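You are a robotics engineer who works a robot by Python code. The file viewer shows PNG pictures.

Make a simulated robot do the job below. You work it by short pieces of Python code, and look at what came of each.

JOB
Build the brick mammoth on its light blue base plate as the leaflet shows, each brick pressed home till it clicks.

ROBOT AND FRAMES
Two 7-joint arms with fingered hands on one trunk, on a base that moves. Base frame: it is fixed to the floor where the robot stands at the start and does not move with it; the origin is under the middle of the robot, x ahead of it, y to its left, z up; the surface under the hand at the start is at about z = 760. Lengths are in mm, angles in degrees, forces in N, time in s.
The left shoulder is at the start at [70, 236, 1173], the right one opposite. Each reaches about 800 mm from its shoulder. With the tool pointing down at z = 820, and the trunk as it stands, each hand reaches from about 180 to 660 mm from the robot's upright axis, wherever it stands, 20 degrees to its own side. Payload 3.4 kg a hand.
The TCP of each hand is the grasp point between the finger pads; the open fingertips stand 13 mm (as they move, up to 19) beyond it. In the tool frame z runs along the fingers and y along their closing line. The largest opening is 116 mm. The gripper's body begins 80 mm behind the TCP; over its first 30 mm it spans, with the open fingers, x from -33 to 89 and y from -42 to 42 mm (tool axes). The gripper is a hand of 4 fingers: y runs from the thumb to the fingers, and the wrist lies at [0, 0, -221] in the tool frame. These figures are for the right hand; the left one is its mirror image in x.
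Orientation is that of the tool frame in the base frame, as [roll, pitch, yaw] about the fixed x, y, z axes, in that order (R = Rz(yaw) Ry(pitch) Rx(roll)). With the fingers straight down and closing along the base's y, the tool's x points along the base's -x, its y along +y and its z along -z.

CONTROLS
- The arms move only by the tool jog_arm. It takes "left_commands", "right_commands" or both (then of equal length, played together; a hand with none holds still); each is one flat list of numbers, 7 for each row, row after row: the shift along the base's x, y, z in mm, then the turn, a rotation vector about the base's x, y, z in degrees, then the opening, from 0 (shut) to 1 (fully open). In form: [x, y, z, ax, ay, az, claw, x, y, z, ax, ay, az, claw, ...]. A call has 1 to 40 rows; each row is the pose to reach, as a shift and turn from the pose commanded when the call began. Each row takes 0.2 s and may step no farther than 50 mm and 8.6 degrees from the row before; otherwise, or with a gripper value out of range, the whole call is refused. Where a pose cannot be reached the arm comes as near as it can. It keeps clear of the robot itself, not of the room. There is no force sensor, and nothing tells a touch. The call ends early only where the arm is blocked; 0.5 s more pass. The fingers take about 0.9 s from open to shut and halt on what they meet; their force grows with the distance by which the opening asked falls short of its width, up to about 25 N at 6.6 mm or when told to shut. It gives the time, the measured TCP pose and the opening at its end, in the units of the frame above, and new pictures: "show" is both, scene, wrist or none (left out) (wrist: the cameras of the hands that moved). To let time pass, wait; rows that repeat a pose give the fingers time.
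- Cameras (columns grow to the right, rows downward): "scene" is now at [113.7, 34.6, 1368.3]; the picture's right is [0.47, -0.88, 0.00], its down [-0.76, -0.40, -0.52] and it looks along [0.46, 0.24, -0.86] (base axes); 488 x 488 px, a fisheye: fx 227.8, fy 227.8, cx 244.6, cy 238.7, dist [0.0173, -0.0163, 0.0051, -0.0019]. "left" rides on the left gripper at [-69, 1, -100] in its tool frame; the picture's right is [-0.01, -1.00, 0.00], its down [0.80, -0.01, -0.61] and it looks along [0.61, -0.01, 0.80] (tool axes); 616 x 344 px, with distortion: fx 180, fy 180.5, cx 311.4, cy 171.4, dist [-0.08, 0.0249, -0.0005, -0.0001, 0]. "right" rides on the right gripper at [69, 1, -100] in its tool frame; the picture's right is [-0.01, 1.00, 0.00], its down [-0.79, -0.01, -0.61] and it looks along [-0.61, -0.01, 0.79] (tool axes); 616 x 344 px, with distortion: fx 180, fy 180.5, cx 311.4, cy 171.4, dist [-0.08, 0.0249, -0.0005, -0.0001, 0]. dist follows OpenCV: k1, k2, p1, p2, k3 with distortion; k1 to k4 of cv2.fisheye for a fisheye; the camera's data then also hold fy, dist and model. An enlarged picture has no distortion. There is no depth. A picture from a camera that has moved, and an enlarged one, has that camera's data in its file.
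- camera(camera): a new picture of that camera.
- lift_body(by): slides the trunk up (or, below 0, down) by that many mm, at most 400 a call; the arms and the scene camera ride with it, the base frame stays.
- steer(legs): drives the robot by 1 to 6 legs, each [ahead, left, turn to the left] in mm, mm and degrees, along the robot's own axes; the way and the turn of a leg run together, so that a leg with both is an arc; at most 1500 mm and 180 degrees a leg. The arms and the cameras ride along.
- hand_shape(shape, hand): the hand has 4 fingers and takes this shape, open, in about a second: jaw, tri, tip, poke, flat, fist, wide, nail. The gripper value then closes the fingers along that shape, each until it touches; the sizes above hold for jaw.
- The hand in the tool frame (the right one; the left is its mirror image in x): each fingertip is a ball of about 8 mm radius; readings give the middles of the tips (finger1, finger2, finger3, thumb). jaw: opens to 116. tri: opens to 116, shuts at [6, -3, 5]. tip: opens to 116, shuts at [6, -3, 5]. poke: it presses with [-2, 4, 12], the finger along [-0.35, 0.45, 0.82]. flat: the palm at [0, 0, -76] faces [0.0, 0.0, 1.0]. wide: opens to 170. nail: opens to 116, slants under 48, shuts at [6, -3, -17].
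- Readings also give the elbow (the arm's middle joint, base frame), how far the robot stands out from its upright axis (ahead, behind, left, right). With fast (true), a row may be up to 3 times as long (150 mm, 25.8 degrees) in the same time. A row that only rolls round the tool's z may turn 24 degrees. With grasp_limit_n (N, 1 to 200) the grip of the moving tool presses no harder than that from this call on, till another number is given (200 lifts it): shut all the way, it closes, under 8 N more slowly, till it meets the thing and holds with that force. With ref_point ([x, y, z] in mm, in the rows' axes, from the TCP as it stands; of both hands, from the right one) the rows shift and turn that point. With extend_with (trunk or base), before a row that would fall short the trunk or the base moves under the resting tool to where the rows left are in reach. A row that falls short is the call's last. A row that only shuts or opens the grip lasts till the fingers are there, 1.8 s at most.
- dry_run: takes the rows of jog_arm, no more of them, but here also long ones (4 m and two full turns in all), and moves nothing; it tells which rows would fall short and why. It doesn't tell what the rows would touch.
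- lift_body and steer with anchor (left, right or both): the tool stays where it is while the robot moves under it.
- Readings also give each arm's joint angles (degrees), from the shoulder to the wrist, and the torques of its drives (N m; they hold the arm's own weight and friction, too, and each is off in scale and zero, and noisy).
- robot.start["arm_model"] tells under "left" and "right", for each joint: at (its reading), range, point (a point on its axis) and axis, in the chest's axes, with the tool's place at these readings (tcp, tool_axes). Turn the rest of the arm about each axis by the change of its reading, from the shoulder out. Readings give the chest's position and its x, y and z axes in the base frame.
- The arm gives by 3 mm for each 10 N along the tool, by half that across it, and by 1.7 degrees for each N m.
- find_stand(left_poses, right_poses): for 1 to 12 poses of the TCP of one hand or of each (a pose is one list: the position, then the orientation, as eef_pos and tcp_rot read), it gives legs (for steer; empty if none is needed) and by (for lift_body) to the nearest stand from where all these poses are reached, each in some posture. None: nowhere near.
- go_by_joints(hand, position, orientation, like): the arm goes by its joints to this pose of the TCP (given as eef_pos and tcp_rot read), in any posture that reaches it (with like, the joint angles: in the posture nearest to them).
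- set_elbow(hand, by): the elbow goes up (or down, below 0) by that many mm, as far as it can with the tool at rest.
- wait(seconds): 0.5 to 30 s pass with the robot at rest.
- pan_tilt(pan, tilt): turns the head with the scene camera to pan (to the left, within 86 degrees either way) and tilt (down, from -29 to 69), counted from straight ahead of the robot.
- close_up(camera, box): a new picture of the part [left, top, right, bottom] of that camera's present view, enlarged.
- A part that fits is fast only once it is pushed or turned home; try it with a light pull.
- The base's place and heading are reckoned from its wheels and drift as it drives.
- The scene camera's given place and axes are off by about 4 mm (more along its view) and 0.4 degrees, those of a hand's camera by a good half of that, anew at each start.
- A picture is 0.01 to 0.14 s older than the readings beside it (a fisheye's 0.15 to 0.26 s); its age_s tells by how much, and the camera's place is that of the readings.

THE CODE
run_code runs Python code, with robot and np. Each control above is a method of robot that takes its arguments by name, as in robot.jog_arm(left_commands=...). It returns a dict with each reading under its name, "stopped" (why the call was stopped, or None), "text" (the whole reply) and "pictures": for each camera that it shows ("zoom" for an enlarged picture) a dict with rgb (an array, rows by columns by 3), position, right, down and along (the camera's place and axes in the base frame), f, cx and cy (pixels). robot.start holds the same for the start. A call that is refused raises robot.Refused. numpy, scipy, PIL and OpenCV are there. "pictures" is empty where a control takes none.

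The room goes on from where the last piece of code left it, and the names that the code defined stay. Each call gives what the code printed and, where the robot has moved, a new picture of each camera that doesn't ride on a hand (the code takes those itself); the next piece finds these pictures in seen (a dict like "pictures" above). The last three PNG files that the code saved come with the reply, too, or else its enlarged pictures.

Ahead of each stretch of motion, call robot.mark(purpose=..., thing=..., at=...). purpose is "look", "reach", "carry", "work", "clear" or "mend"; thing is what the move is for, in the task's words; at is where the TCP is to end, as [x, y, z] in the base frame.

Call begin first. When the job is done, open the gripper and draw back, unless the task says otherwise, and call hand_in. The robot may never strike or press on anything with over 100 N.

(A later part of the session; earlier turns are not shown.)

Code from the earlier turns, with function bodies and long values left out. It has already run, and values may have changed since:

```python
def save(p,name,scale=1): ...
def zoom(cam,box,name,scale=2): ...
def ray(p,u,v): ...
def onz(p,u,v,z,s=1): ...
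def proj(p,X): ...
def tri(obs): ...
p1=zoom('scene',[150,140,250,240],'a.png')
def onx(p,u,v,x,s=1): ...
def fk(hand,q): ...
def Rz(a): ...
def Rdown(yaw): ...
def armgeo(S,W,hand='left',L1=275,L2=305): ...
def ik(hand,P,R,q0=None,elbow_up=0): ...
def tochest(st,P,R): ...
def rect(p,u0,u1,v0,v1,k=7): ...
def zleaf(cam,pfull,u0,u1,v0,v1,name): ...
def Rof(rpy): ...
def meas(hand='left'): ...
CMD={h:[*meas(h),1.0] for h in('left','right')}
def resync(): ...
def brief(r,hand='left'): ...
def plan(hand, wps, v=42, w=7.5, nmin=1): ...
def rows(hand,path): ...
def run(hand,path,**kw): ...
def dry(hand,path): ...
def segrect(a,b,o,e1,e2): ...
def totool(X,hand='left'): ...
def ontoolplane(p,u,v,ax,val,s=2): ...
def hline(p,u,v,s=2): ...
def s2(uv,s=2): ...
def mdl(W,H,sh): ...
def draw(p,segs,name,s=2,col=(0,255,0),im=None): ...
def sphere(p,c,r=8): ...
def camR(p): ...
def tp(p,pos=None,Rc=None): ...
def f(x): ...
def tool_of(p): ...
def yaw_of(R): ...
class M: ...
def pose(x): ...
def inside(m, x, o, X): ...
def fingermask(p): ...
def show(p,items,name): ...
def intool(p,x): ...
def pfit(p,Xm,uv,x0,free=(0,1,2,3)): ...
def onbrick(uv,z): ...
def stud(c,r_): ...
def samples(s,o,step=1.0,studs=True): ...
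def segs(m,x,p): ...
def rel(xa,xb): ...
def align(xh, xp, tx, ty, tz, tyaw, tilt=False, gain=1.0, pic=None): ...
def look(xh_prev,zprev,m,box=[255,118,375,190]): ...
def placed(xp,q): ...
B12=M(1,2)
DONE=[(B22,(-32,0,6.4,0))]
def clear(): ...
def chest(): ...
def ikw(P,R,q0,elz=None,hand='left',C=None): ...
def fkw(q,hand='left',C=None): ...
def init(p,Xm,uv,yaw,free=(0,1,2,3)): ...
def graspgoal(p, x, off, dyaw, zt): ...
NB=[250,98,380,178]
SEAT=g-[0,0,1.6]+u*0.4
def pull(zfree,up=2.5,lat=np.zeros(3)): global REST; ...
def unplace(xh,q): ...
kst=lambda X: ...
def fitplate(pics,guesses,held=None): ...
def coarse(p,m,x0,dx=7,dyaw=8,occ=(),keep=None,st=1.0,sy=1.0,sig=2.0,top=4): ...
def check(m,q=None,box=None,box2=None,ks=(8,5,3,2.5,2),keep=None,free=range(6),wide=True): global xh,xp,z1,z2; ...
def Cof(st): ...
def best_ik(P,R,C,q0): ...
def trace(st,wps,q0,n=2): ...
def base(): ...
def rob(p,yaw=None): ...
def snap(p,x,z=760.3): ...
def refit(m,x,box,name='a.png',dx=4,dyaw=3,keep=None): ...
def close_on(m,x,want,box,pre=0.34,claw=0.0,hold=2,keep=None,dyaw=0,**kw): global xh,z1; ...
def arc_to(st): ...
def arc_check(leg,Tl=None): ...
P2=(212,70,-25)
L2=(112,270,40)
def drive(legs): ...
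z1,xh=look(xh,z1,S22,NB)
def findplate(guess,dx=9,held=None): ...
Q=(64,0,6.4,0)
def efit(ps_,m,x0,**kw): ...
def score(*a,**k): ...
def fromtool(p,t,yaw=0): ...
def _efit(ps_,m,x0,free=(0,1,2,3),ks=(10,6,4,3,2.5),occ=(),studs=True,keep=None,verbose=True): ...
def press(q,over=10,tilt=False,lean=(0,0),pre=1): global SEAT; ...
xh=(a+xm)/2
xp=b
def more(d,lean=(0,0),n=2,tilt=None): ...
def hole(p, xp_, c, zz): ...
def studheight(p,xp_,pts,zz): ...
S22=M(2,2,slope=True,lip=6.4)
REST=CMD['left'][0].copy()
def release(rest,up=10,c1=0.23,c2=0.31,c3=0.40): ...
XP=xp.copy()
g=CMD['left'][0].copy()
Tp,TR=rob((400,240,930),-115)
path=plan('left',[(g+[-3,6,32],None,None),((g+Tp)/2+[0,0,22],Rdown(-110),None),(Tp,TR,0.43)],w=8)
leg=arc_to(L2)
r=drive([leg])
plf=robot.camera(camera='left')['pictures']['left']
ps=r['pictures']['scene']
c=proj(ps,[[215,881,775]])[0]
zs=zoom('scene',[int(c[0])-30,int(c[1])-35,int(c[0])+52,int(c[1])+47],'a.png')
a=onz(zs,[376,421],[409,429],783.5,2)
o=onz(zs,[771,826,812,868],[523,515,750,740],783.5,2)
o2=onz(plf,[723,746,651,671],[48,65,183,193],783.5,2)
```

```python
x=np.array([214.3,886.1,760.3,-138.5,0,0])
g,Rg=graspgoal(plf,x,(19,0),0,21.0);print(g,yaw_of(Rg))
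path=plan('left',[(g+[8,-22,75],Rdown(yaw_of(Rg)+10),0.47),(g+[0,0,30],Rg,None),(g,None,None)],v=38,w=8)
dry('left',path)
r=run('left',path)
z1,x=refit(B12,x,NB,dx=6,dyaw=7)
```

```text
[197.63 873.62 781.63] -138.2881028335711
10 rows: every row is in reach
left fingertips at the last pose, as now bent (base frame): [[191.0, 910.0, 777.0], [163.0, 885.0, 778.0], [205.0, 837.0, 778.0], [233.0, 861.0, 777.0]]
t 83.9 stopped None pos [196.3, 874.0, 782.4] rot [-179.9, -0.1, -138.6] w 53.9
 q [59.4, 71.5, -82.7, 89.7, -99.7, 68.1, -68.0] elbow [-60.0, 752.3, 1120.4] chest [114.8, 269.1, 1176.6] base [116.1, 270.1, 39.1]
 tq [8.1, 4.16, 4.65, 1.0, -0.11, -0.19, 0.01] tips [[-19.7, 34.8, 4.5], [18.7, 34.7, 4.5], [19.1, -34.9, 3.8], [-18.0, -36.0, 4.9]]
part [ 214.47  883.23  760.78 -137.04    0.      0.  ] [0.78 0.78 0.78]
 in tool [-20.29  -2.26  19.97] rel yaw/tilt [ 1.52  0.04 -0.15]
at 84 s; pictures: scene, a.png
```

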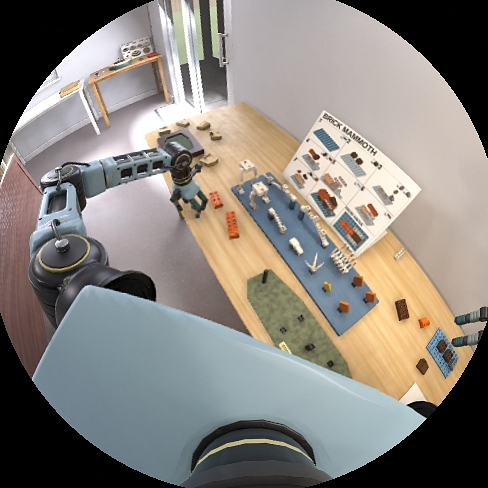

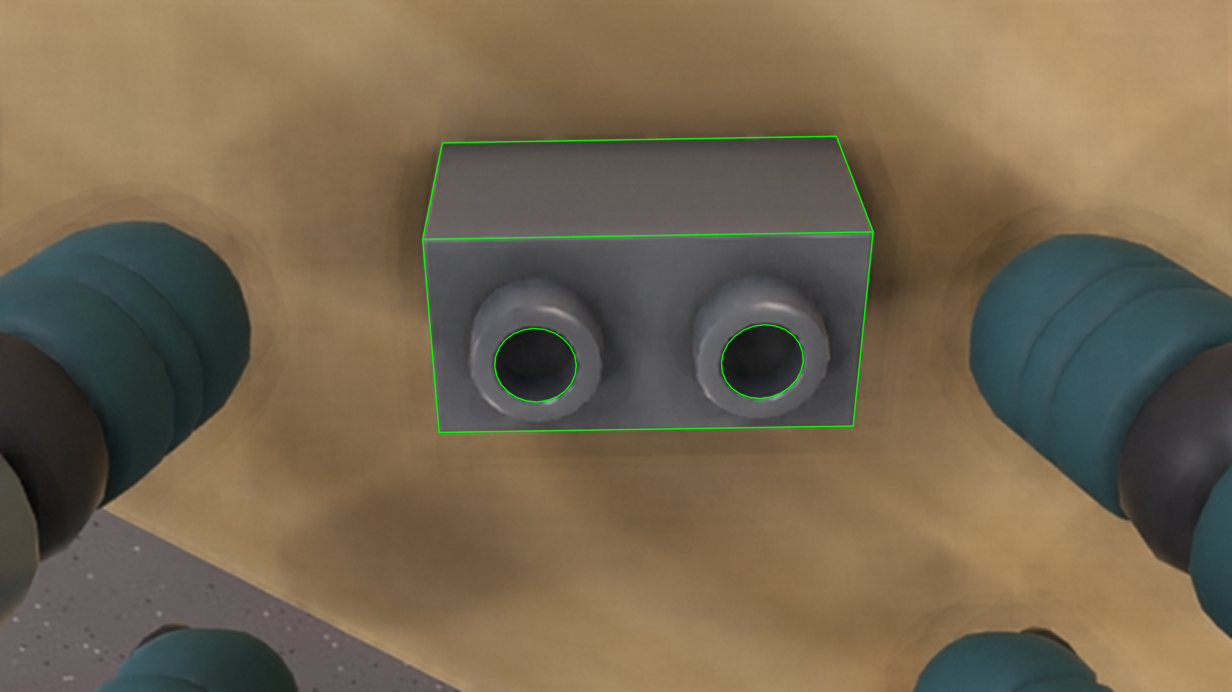

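```python
close_on(B12,x,(-18.9,0.6,17.2),NB,hold=3)
```

```text
centre by [ 2.94 -1.22 -2.76]
t 86.2 stopped None pos [201.1, 872.2, 780.5] rot [-179.8, 0.0, -136.9] w 16.8
 q [59.2, 70.9, -82.7, 89.5, -100.0, 68.0, -66.0] elbow [-58.2, 753.8, 1120.3] chest [114.8, 269.0, 1176.6] base [116.1, 270.1, 39.1]
 tq [8.56, 3.97, 4.78, 0.94, -0.01, -0.08, 0.0] tips [[-18.9, 23.7, 5.1], [18.7, 8.5, 4.4], [18.6, -5.4, 4.7], [-19.4, -23.5, 4.9]]
part [ 214.26  883.81  760.7  -135.69   -0.17    0.35] [0.8  0.8  0.8  0.8  0.8  0.81]
 in tool [-19.67   1.37  17.61] rel yaw/tilt [ 1.45  0.46 -0.4 ]
at 86 s; pictures: scene, a.png
```

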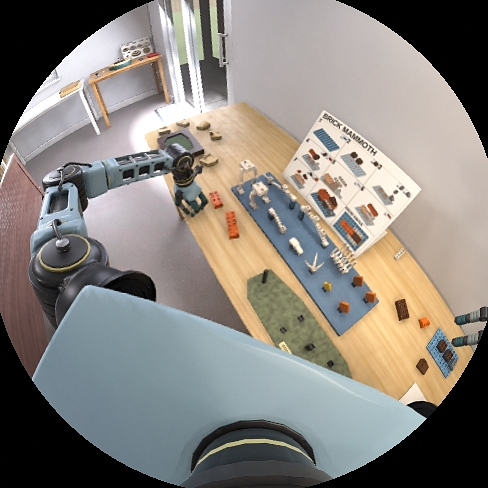

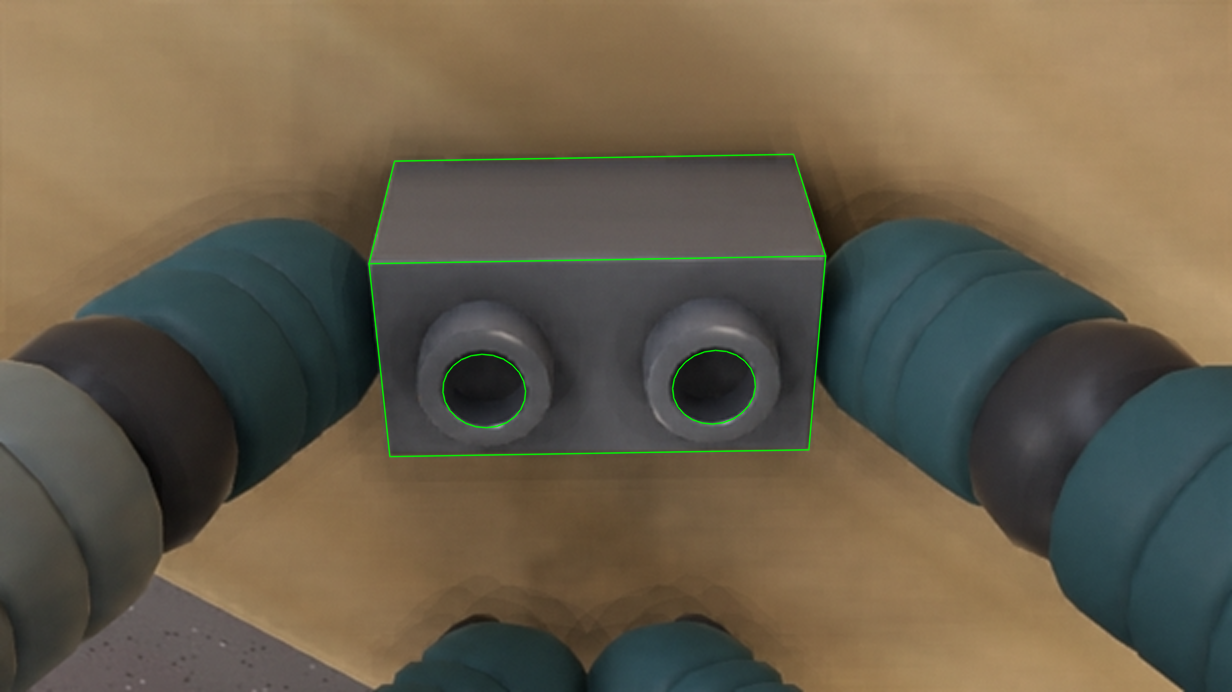

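```python
robot.mark(purpose='carry',thing='grey 1x2 brick (trunk)',at=[764,-44,803])
g0,R0,_=CMD['left'];g0=g0.copy();Tp,TR=rob((400,240,930),-105)
path=[(g0,R0,0.),(g0,R0,0.)]+plan('left',[(g0+[0,0,25],None,None),(g0+[15,-45,105],Rdown(-108),None),(Tp,TR,None)],w=8,v=40)
r=run('left',path)
z1,xh=look(xh,z1,B12,NB);xh=efit(z1,B12,xh,free=range(6),ks=(20,12,8,5,3,2));intool(z1,xh);show(z1,[(B12,xh)],'a.png')
leg=arc_to(P2);print(leg);arc_check(leg)
```

```text
t 89.5 stopped None pos [275.4, 708.3, 929.7] rot [-180.0, 0.2, -66.1] w 17.4
 q [72.6, 65.6, -75.4, 122.1, -97.0, 92.6, 40.5] elbow [-24.9, 764.7, 1139.3] chest [115.2, 268.7, 1176.6] base [116.1, 270.1, 39.1]
 tq [8.38, 1.42, 4.55, 1.05, -0.13, -0.01, 0.06] tips [[-19.0, 21.5, 5.0], [19.0, 6.0, 3.6], [19.2, -3.7, 4.4], [-18.6, -19.1, 4.2]]
fit [270.66 723.76 912.86 -66.     1.54   0.13] n 151 mad 0.25
 in tool [-19.15   1.44  16.69] rel yaw/tilt [ 0.03 -0.05  1.36]
[np.float64(74.43724138643252), np.float64(-221.74185759775122), np.float64(-64.1)]
min: column, hand-mam, cam-mam, hand-steg, cam-steg, right-steg, relbow-wall [ 47. 126. 110. 155. 233.  76. 192.]
at 89 s; pictures: scene, a.png
```

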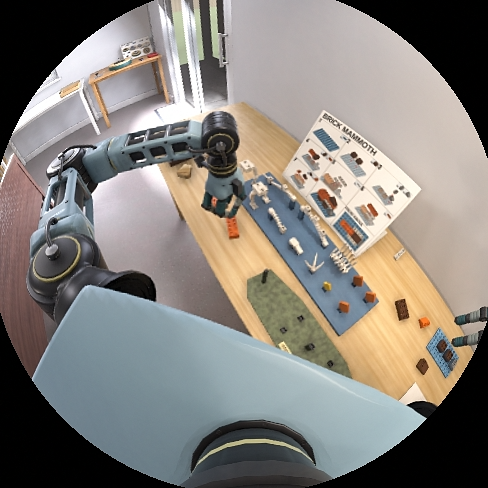

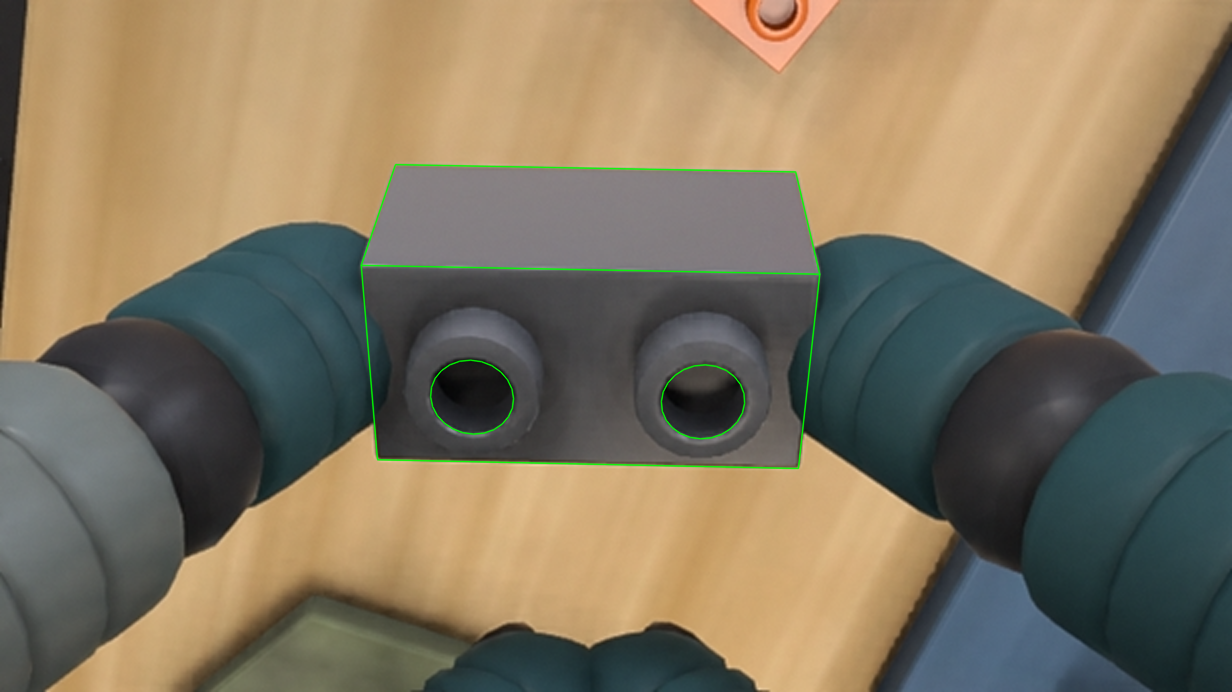

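```python
r=drive([leg])
z1,xh=look(xh,z1,B12,NB);xh=efit(z1,B12,xh,free=range(6),ks=(8,5,3,2));intool(z1,xh)
xp=findplate(XP,held=(B12,xh))
Q=(56,0,25.6,0)
g,Rg=align(xh,xp,56,0,25.6+8.5,0,tilt=True)
path=plan('left',[(g+[-12,22,50],Rdown(yaw_of(Rg)-6),None),(g+[0,0,18],Rg,None),(g,None,None)],v=36,w=8)
dry('left',path)
```

```text
t 93.5 stopped None pos [676.5, 115.4, 930.6] rot [-179.8, 0.0, -130.1] w 17.4
 q [72.5, 65.8, -75.3, 122.3, -96.9, 92.4, 40.5] elbow [597.3, 411.7, 1142.6] chest [212.1, 66.6, 1176.9] base [213.0, 69.4, -25.1]
 tq [8.77, 1.18, 4.73, 1.07, -0.05, -0.04, 0.01] tips [[-18.9, 22.6, 3.8], [19.0, 6.0, 3.6], [19.2, -3.7, 4.4], [-18.6, -19.1, 4.2]]
fit [ 688.21  127.91  912.78 -130.11    1.44   -0.36] n 158 mad 0.24
 in tool [-19.28   1.24  16.69] rel yaw/tilt [ 0.1 -0.3  1.2]
plate [751.92  30.   759.83 -81.11   0.     0.  ] score 0.99
shift [  88.43 -156.66 -119.  ] turn [ 0.75  1.33 48.99]
8 rows: every row is in reach
left fingertips at the last pose, as now bent (base frame): [[740.0, -27.0, 808.0], [762.0, -62.0, 807.0], [772.0, -60.0, 807.0], [781.0, -21.0, 807.0]]
at 94 s; pictures: scene, a.png, b.png
```

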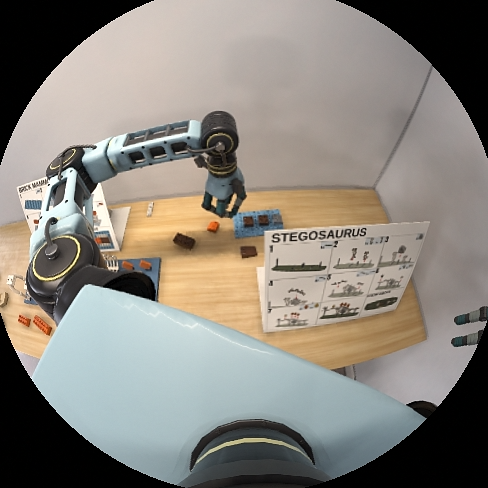

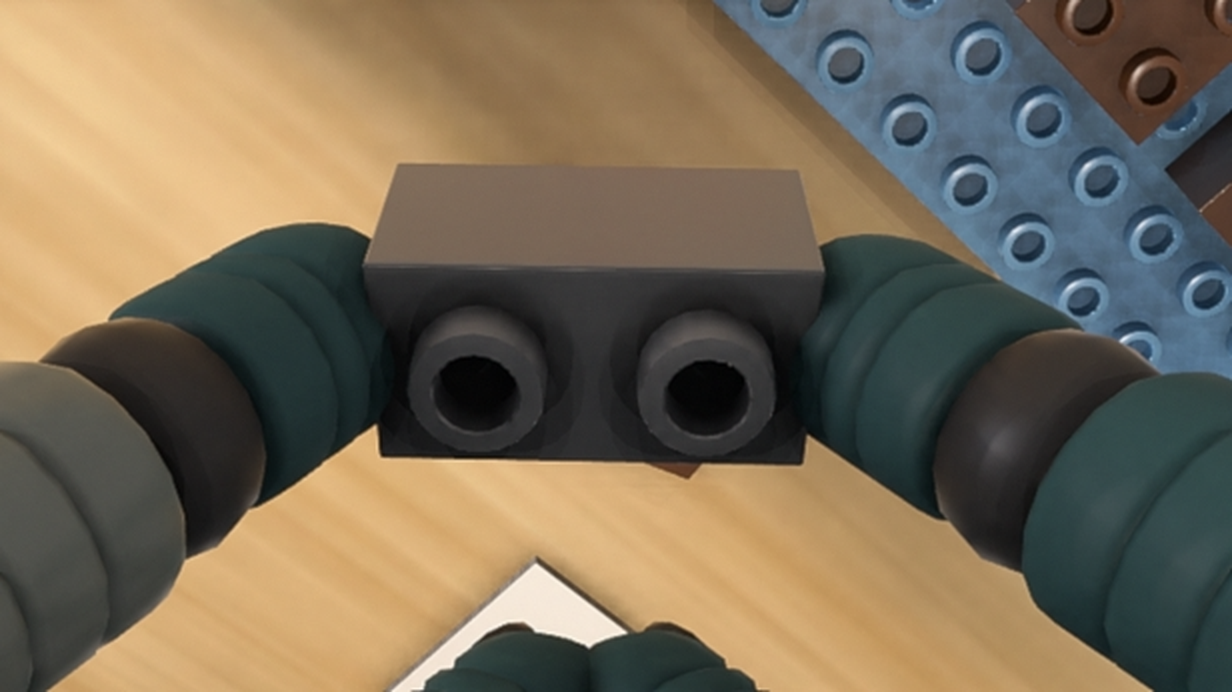

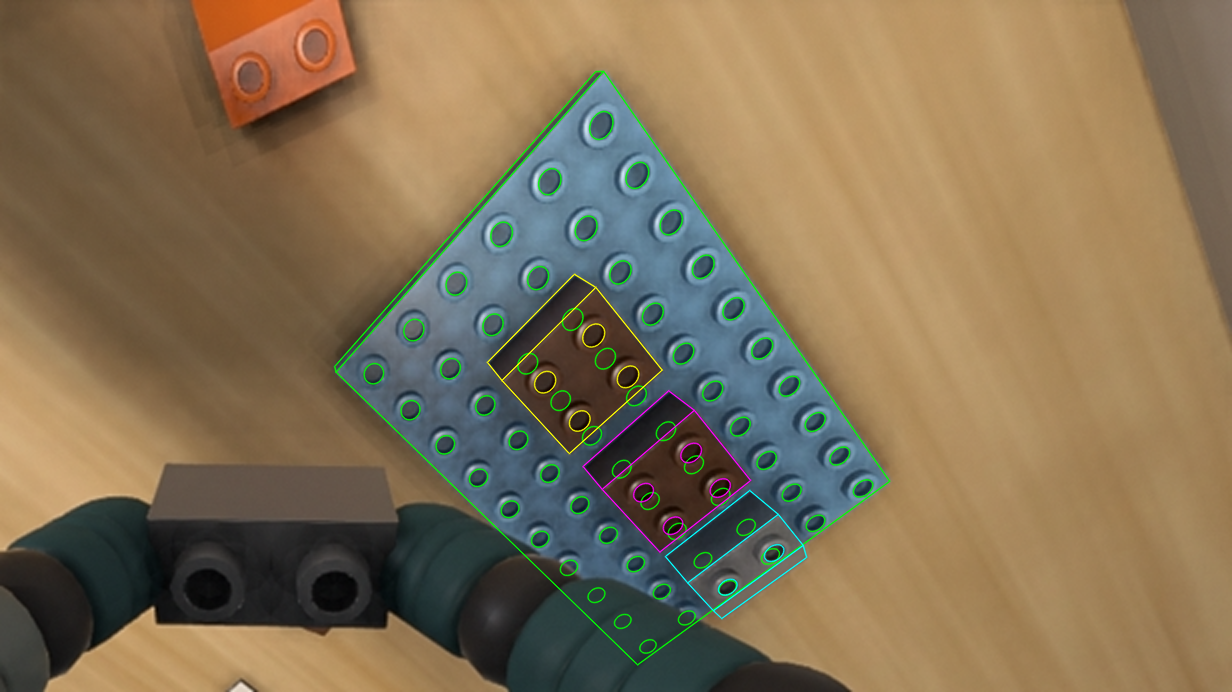

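```python
r=run('left',path)
check(B12,Q)
studheight(z1,xp,[(rel(xh,xp)[0][0],rel(xh,xp)[0][1]+s) for s in(-8,8)],rel(xh,xp)[0][2]+23.5)
```

```text
t 95.8 stopped None pos [763.7, -44.0, 811.4] rot [178.8, 0.5, -81.0] w 17.4
 q [67.4, 24.3, -79.7, 68.3, -108.3, 83.7, 77.5] elbow [630.6, 226.3, 1080.9] chest [213.1, 68.0, 1176.1] base [213.0, 69.4, -25.1]
 tq [12.52, 0.08, 4.13, 2.36, -0.12, -0.11, 0.03] tips [[-18.9, 22.6, 3.8], [19.0, 6.0, 3.6], [19.2, -3.7, 4.4], [-20.1, -19.8, 3.7]]
plate [753.11  31.01 761.33 -81.09   0.02  -0.08] score 0.99
part [760.55 -24.23 795.85 -79.27  -0.11   1.28] score [0.96 0.96 0.  ]
 in tool [-20.28   1.16  16.35] rel yaw/tilt [1.8  0.82 1.09]
REL [55.77 -1.19 34.44] [ 1.82  1.36 -0.17]
holes [56.56 -9.12 56.02  6.83] -> stud top z 57.68 (nominal 57.94) centre off [0.65 0.05]
at 96 s; pictures: scene, a.png, b.png
```

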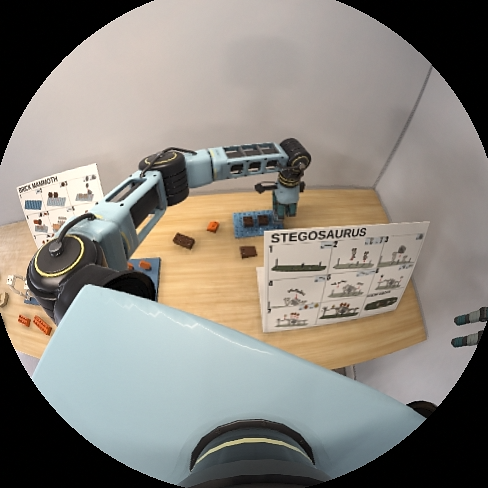

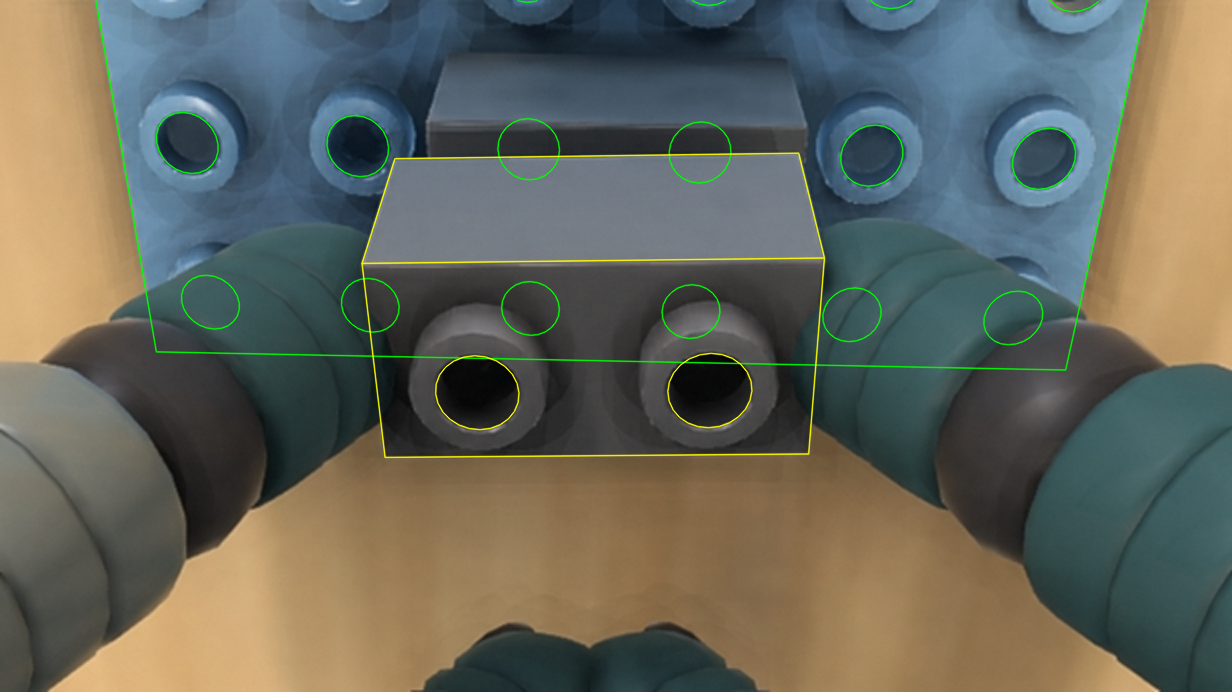

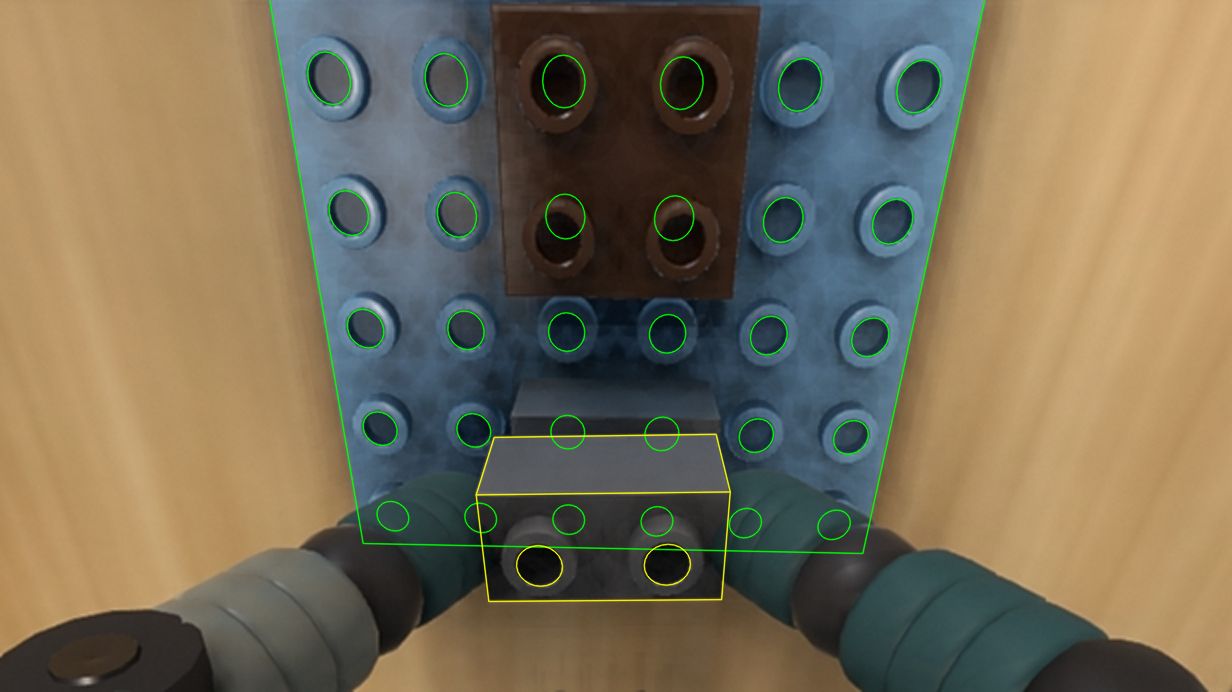

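```python
g,Rg=align(xh,xp,56.1,0,25.6+6.3,0,tilt=True)
r=run('left',plan('left',[(g,Rg,None)],nmin=2))
check(B12,Q)
```

```text
shift [ 0.5   0.1  -2.06] turn [-1.32 -0.36 -1.82]
t 96.8 stopped None pos [765.0, -42.0, 809.6] rot [179.2, -0.8, -82.8] w 17.4
 q [66.9, 25.3, -79.6, 69.5, -108.6, 82.2, 75.7] elbow [629.2, 234.5, 1080.4] chest [213.1, 67.8, 1176.1] base [213.0, 69.4, -25.1]
 tq [13.26, -0.3, 4.05, 1.78, -0.05, -0.08, -0.01] tips [[-18.9, 22.6, 3.8], [19.0, 6.0, 3.6], [19.2, -3.7, 4.4], [-19.5, -17.8, 3.8]]
plate [753.05  31.11 760.23 -81.09  -0.14   0.02] score 0.98
part [762.76 -24.62 791.7  -82.58   0.12  -0.89] score [0.97 0.97 0.97]
 in tool [-19.6    1.19  16.38] rel yaw/tilt [ 0.4  -0.02  0.99]
REL [56.55  0.88 31.5 ] [-1.49 -0.91  0.24]
at 97 s; pictures: scene, a.png, b.png
```

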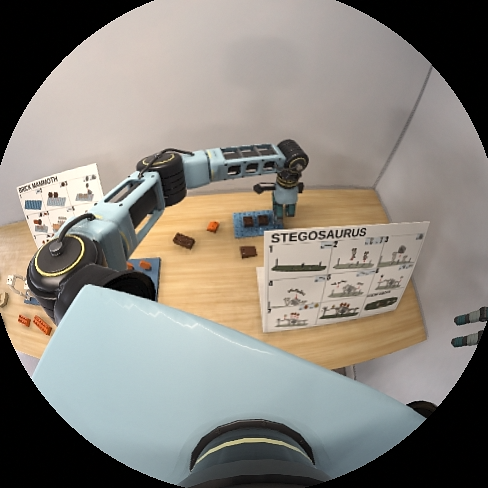

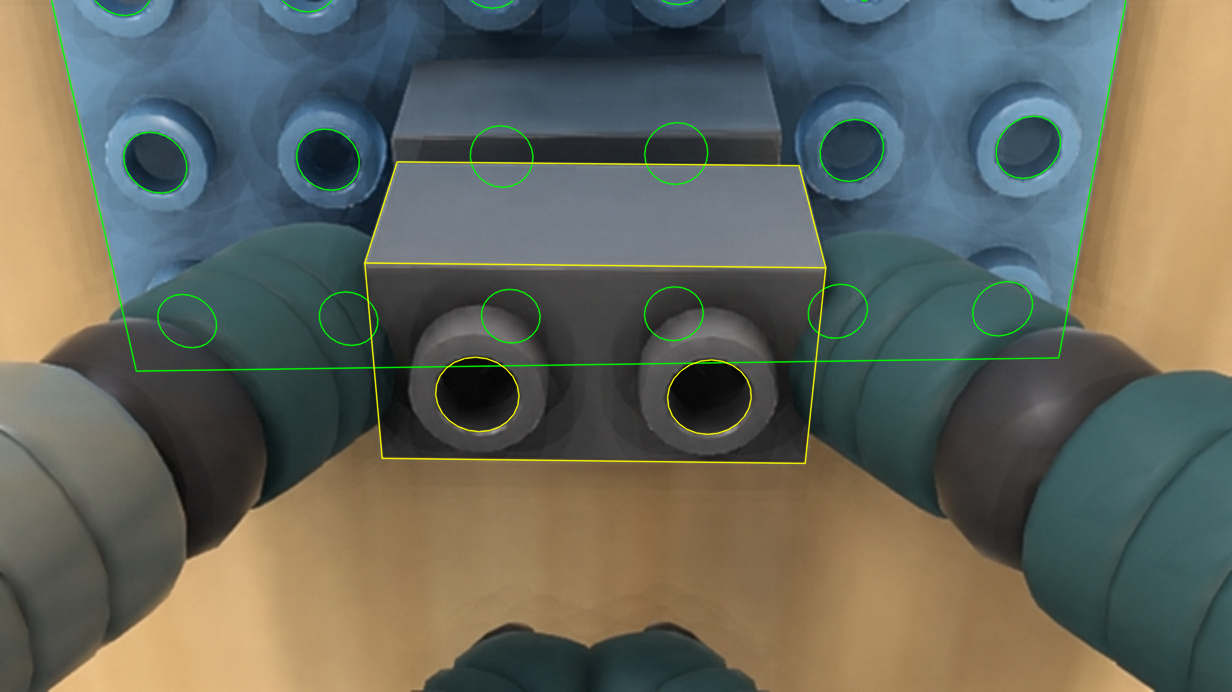

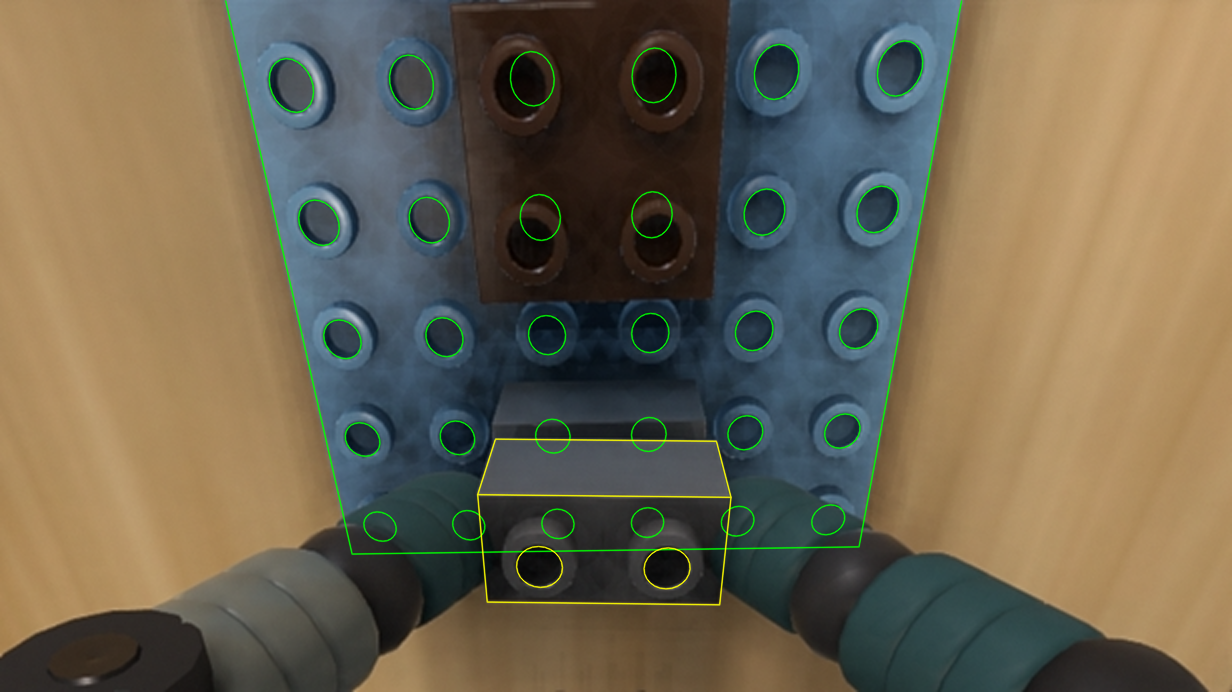

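```python
robot.mark(purpose='work',thing='grey 1x2 brick (trunk)',at=[764,-43,803])
press((56.1,0,25.6,0),over=11,tilt=True,lean=(0.5,0.3),pre=2)
check(B12,Q)
studheight(z1,xp,[(56,-8),(56,8)],25.6+23.5)
```

```text
shift [-0.35  0.16 -6.21] turn [0.87 0.39 1.49]
t 98.8 stopped None pos [765.2, -42.9, 801.8] rot [178.9, 0.2, -81.3] w 18.3
 q [66.5, 23.3, -80.0, 65.7, -108.7, 82.0, 75.8] elbow [628.3, 221.6, 1077.5] chest [209.1, 68.3, 1175.8] base [213.0, 69.4, -25.1]
 tq [4.0, -0.9, -1.42, 0.14, 0.16, -0.65, -0.02] tips [[-19.1, 21.0, 4.3], [19.0, 6.0, 3.6], [19.2, -3.7, 4.4], [-19.5, -18.9, 2.6]]
cmd [765.45 -41.44 792.33] seat [765.08 -40.99 803.33]
plate [753.01  31.03 761.11 -80.91  -0.14   0.11] score 0.92
part [762.07 -24.57 786.54 -80.92  -0.2   -0.18] score [0.81 0.81 0.81]
 in tool [-19.59   0.96  14.44] rel yaw/tilt [ 0.38 -0.42  0.98]
REL [56.28  0.1  25.54] [-0.01 -0.29 -0.06]
holes [56.11 -7.86 56.07  8.09] -> stud top z 48.83 (nominal 49.10) centre off [0.24 0.11]
at 99 s; pictures: scene, a.png, b.png
```

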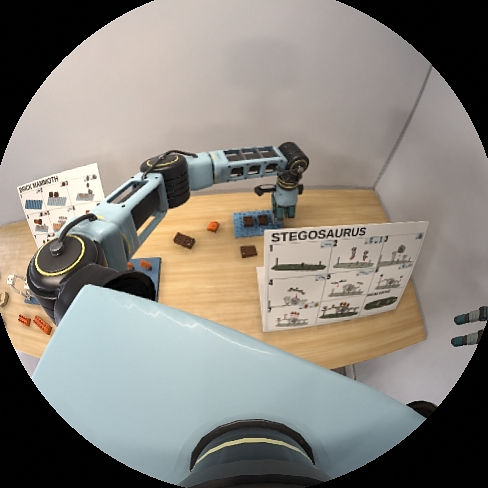

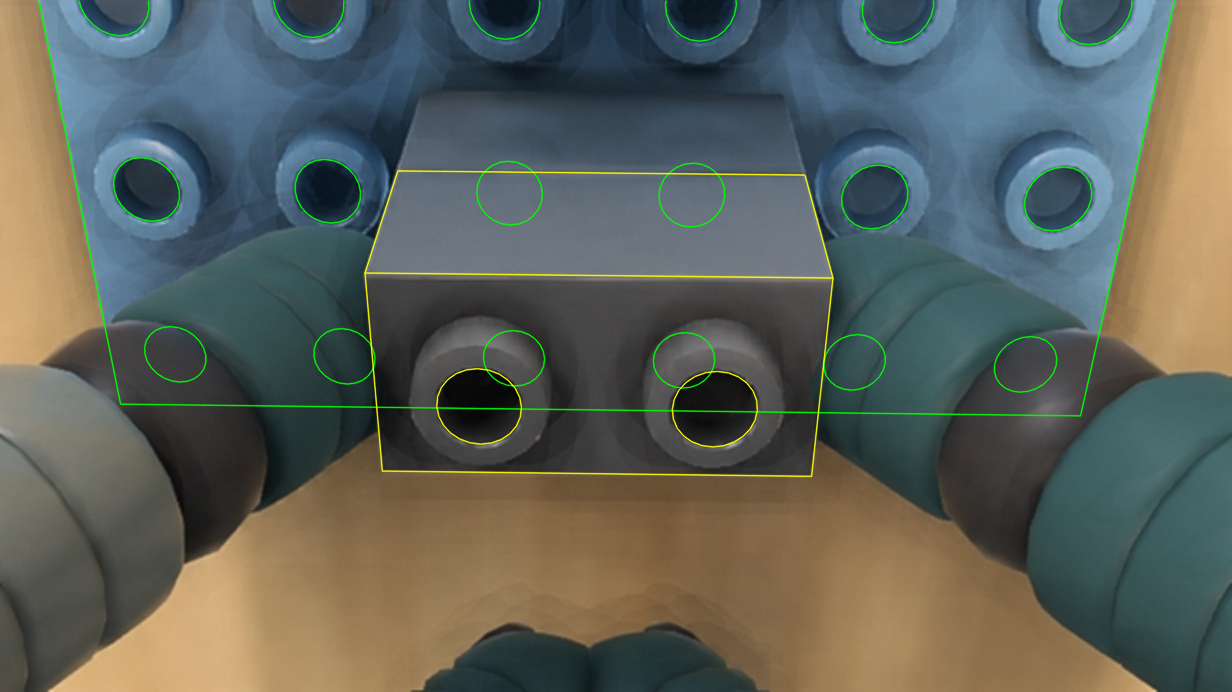

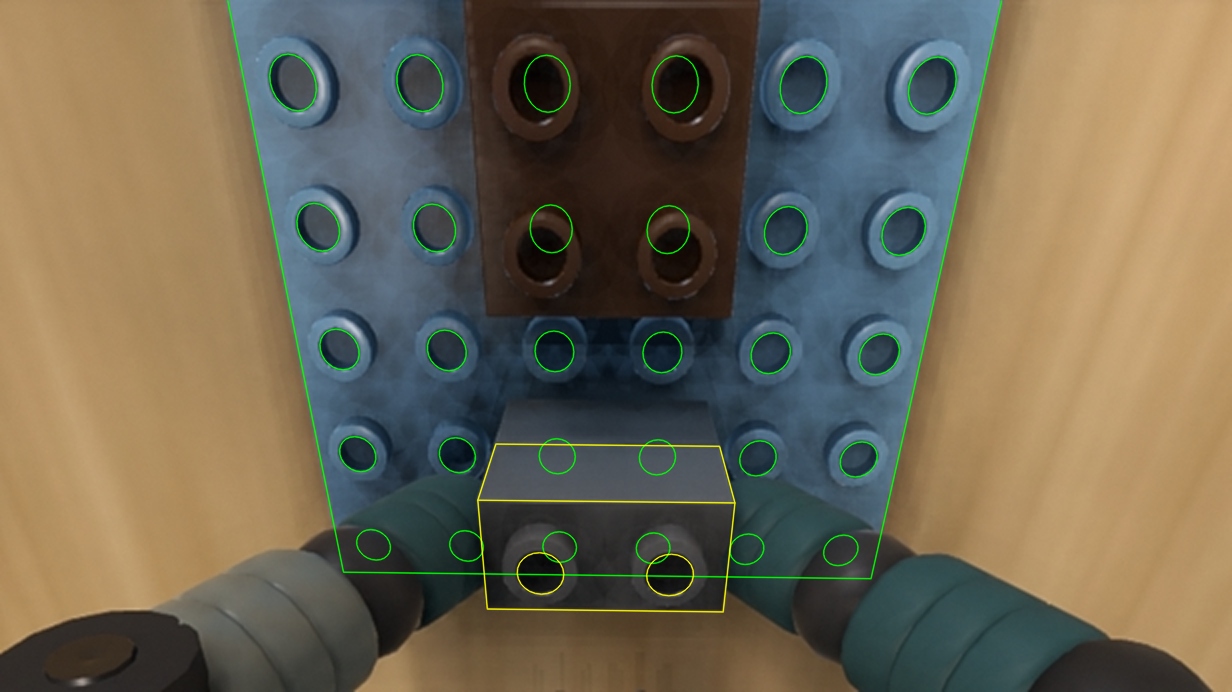

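```python
def pull2(up=2.5,slip=0.5):
    global REST
    g,Rg,c=CMD['left'];g=g.copy();top=SEAT+[0,0,up-slip];REST=SEAT-[0,0,slip+0.3]
    return run('left',[(g+(top-g)*t,Rg,c) for t in(.5,.85,1)])
r=pull2(up=3)
check(B12,Q)
studheight(z1,xp,[(56,-8),(56,8)],25.6+23.5)
```

```text
t 99.9 stopped None pos [763.8, -42.4, 805.1] rot [178.6, -0.2, -81.3] w 18.3
 q [66.7, 24.5, -79.7, 67.9, -108.5, 82.3, 76.5] elbow [632.6, 229.6, 1074.5] chest [212.5, 66.9, 1176.4] base [213.0, 69.4, -25.1]
 tq [13.11, -0.07, 4.43, 1.99, 0.02, -0.12, -0.01] tips [[-18.8, 21.1, 4.5], [19.0, 6.0, 3.6], [19.2, -3.7, 4.4], [-19.5, -18.9, 2.6]]
plate [752.59  30.58 761.79 -81.07   0.01  -0.44] score 0.92
part [761.4  -24.81 787.78 -81.01  -0.06  -0.75] score [0.85 0.85 0.85]
 in tool [-19.5    1.26  15.88] rel yaw/tilt [ 0.42 -0.57  1.31]
REL [56.28  0.11 25.55] [ 0.06 -0.31 -0.07]
holes [56.11 -7.85 56.07  8.12] -> stud top z 48.92 (nominal 49.10) centre off [0.19 0.13]
at 100 s; pictures: scene, a.png, b.png
```

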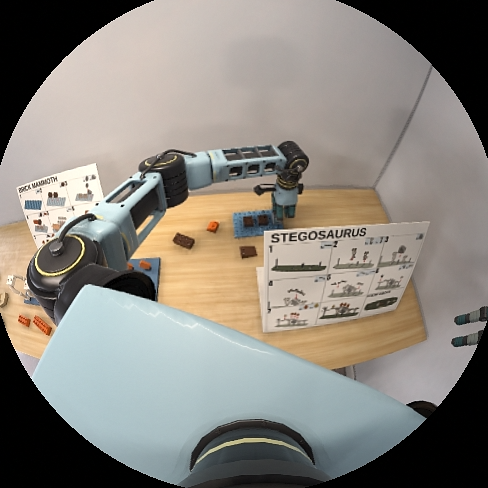

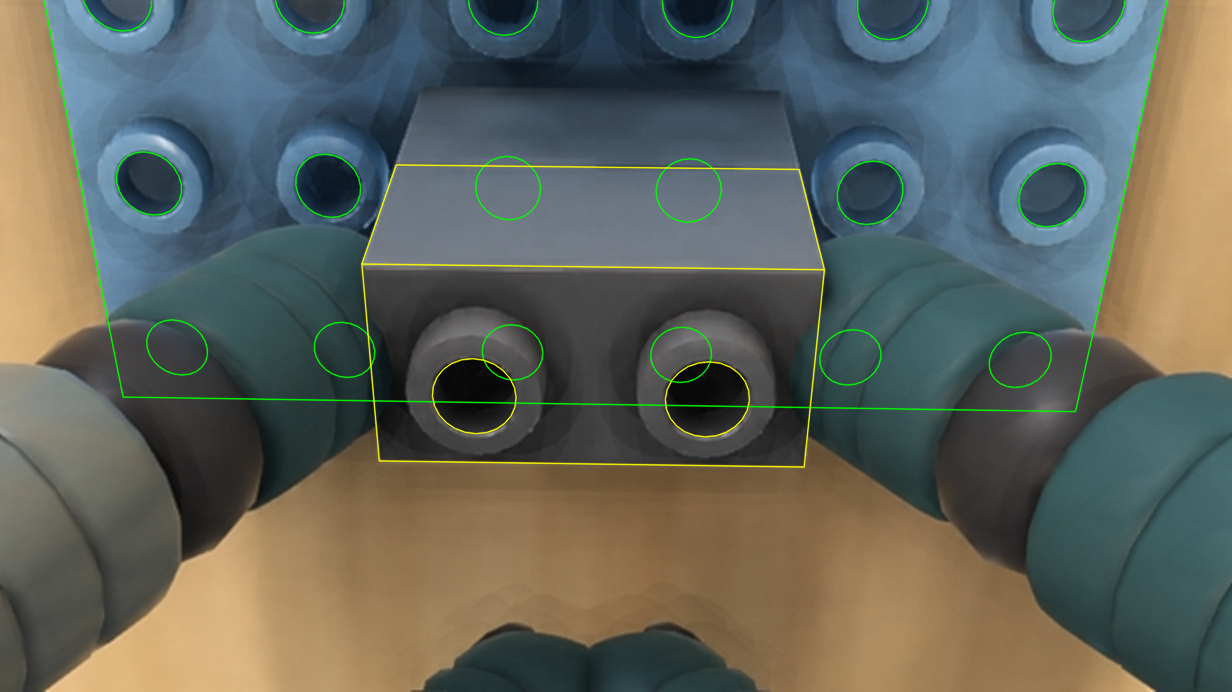

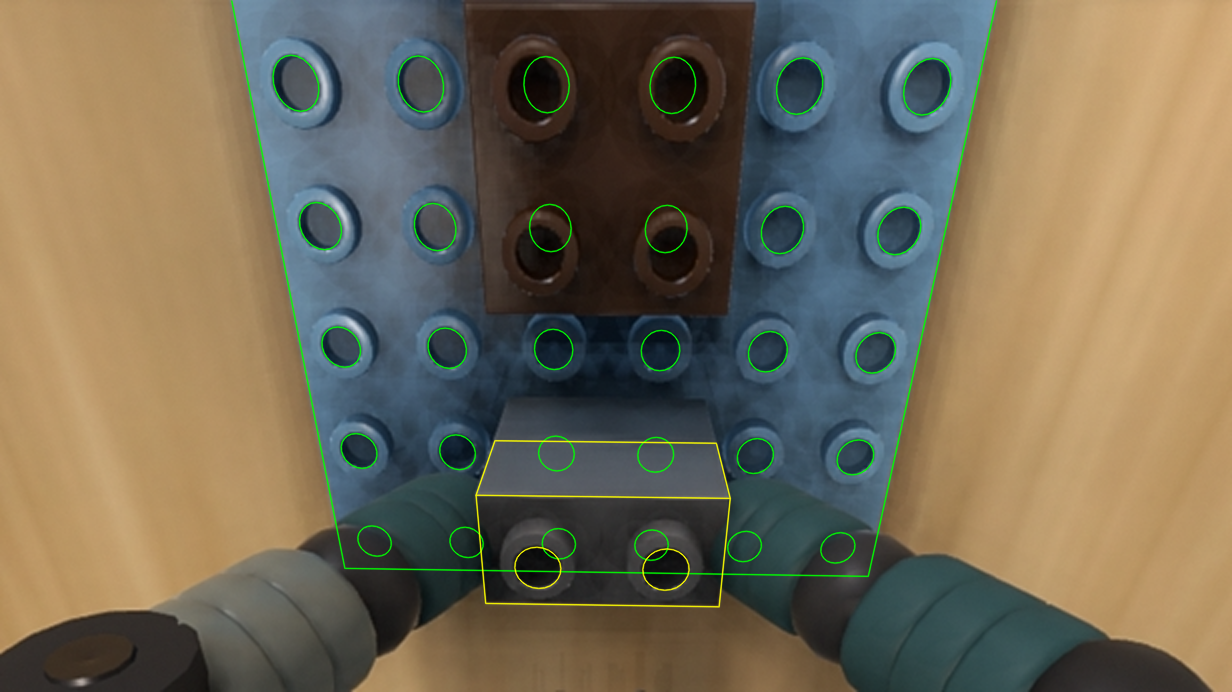

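```python
robot.mark(purpose='clear',thing='grey 1x2 brick (trunk)',at=[764,-43,830])
r=release(REST,up=24)
check(B12,Q)
DONE.append((B12,Q));XP=xp.copy()
print('tray corners',onz(p1,[861,697],[518,838],768,2),'bottom',onz(p1,[694],[852],760,2))
ps=robot.camera(camera='scene')['pictures']['scene'];c=proj(ps,[[672,260,775]])[0]
zs=zoom('scene',[int(c[0])-41,int(c[1])-41,int(c[0])+41,int(c[1])+41],'c.png')
```

```text
t 102.1 stopped None pos [765.0, -43.4, 824.7] rot [178.6, -0.2, -81.3] w 46.4
 q [68.3, 25.5, -78.9, 70.2, -107.6, 84.6, 77.5] elbow [633.7, 230.9, 1087.1] chest [212.5, 66.8, 1176.5] base [213.0, 69.4, -25.1]
 tq [13.83, -0.59, 4.42, 1.66, 0.0, 0.04, -0.07] tips [[-19.4, 31.1, 4.4], [18.7, 30.5, 3.9], [18.6, -30.4, 4.1], [-18.4, -31.0, 5.2]]
plate [751.39  31.   759.95 -80.93  -0.23  -0.03] score 0.98
part [760.46 -24.53 785.81 -80.91  -0.25  -0.21] score [0.4  0.4  0.89]
 in tool [-20.11   0.49  37.61] rel yaw/tilt [0.49 0.06 1.15]
REL [56.28  0.1  25.83] [ 0.02 -0.18 -0.01]
tray corners [[611.36 328.03 768.  ]
 [441.99 304.2  768.  ]] bottom [440.39 305.47 760.  ]
at 102 s; pictures: scene, a.png, b.png, c.png
```

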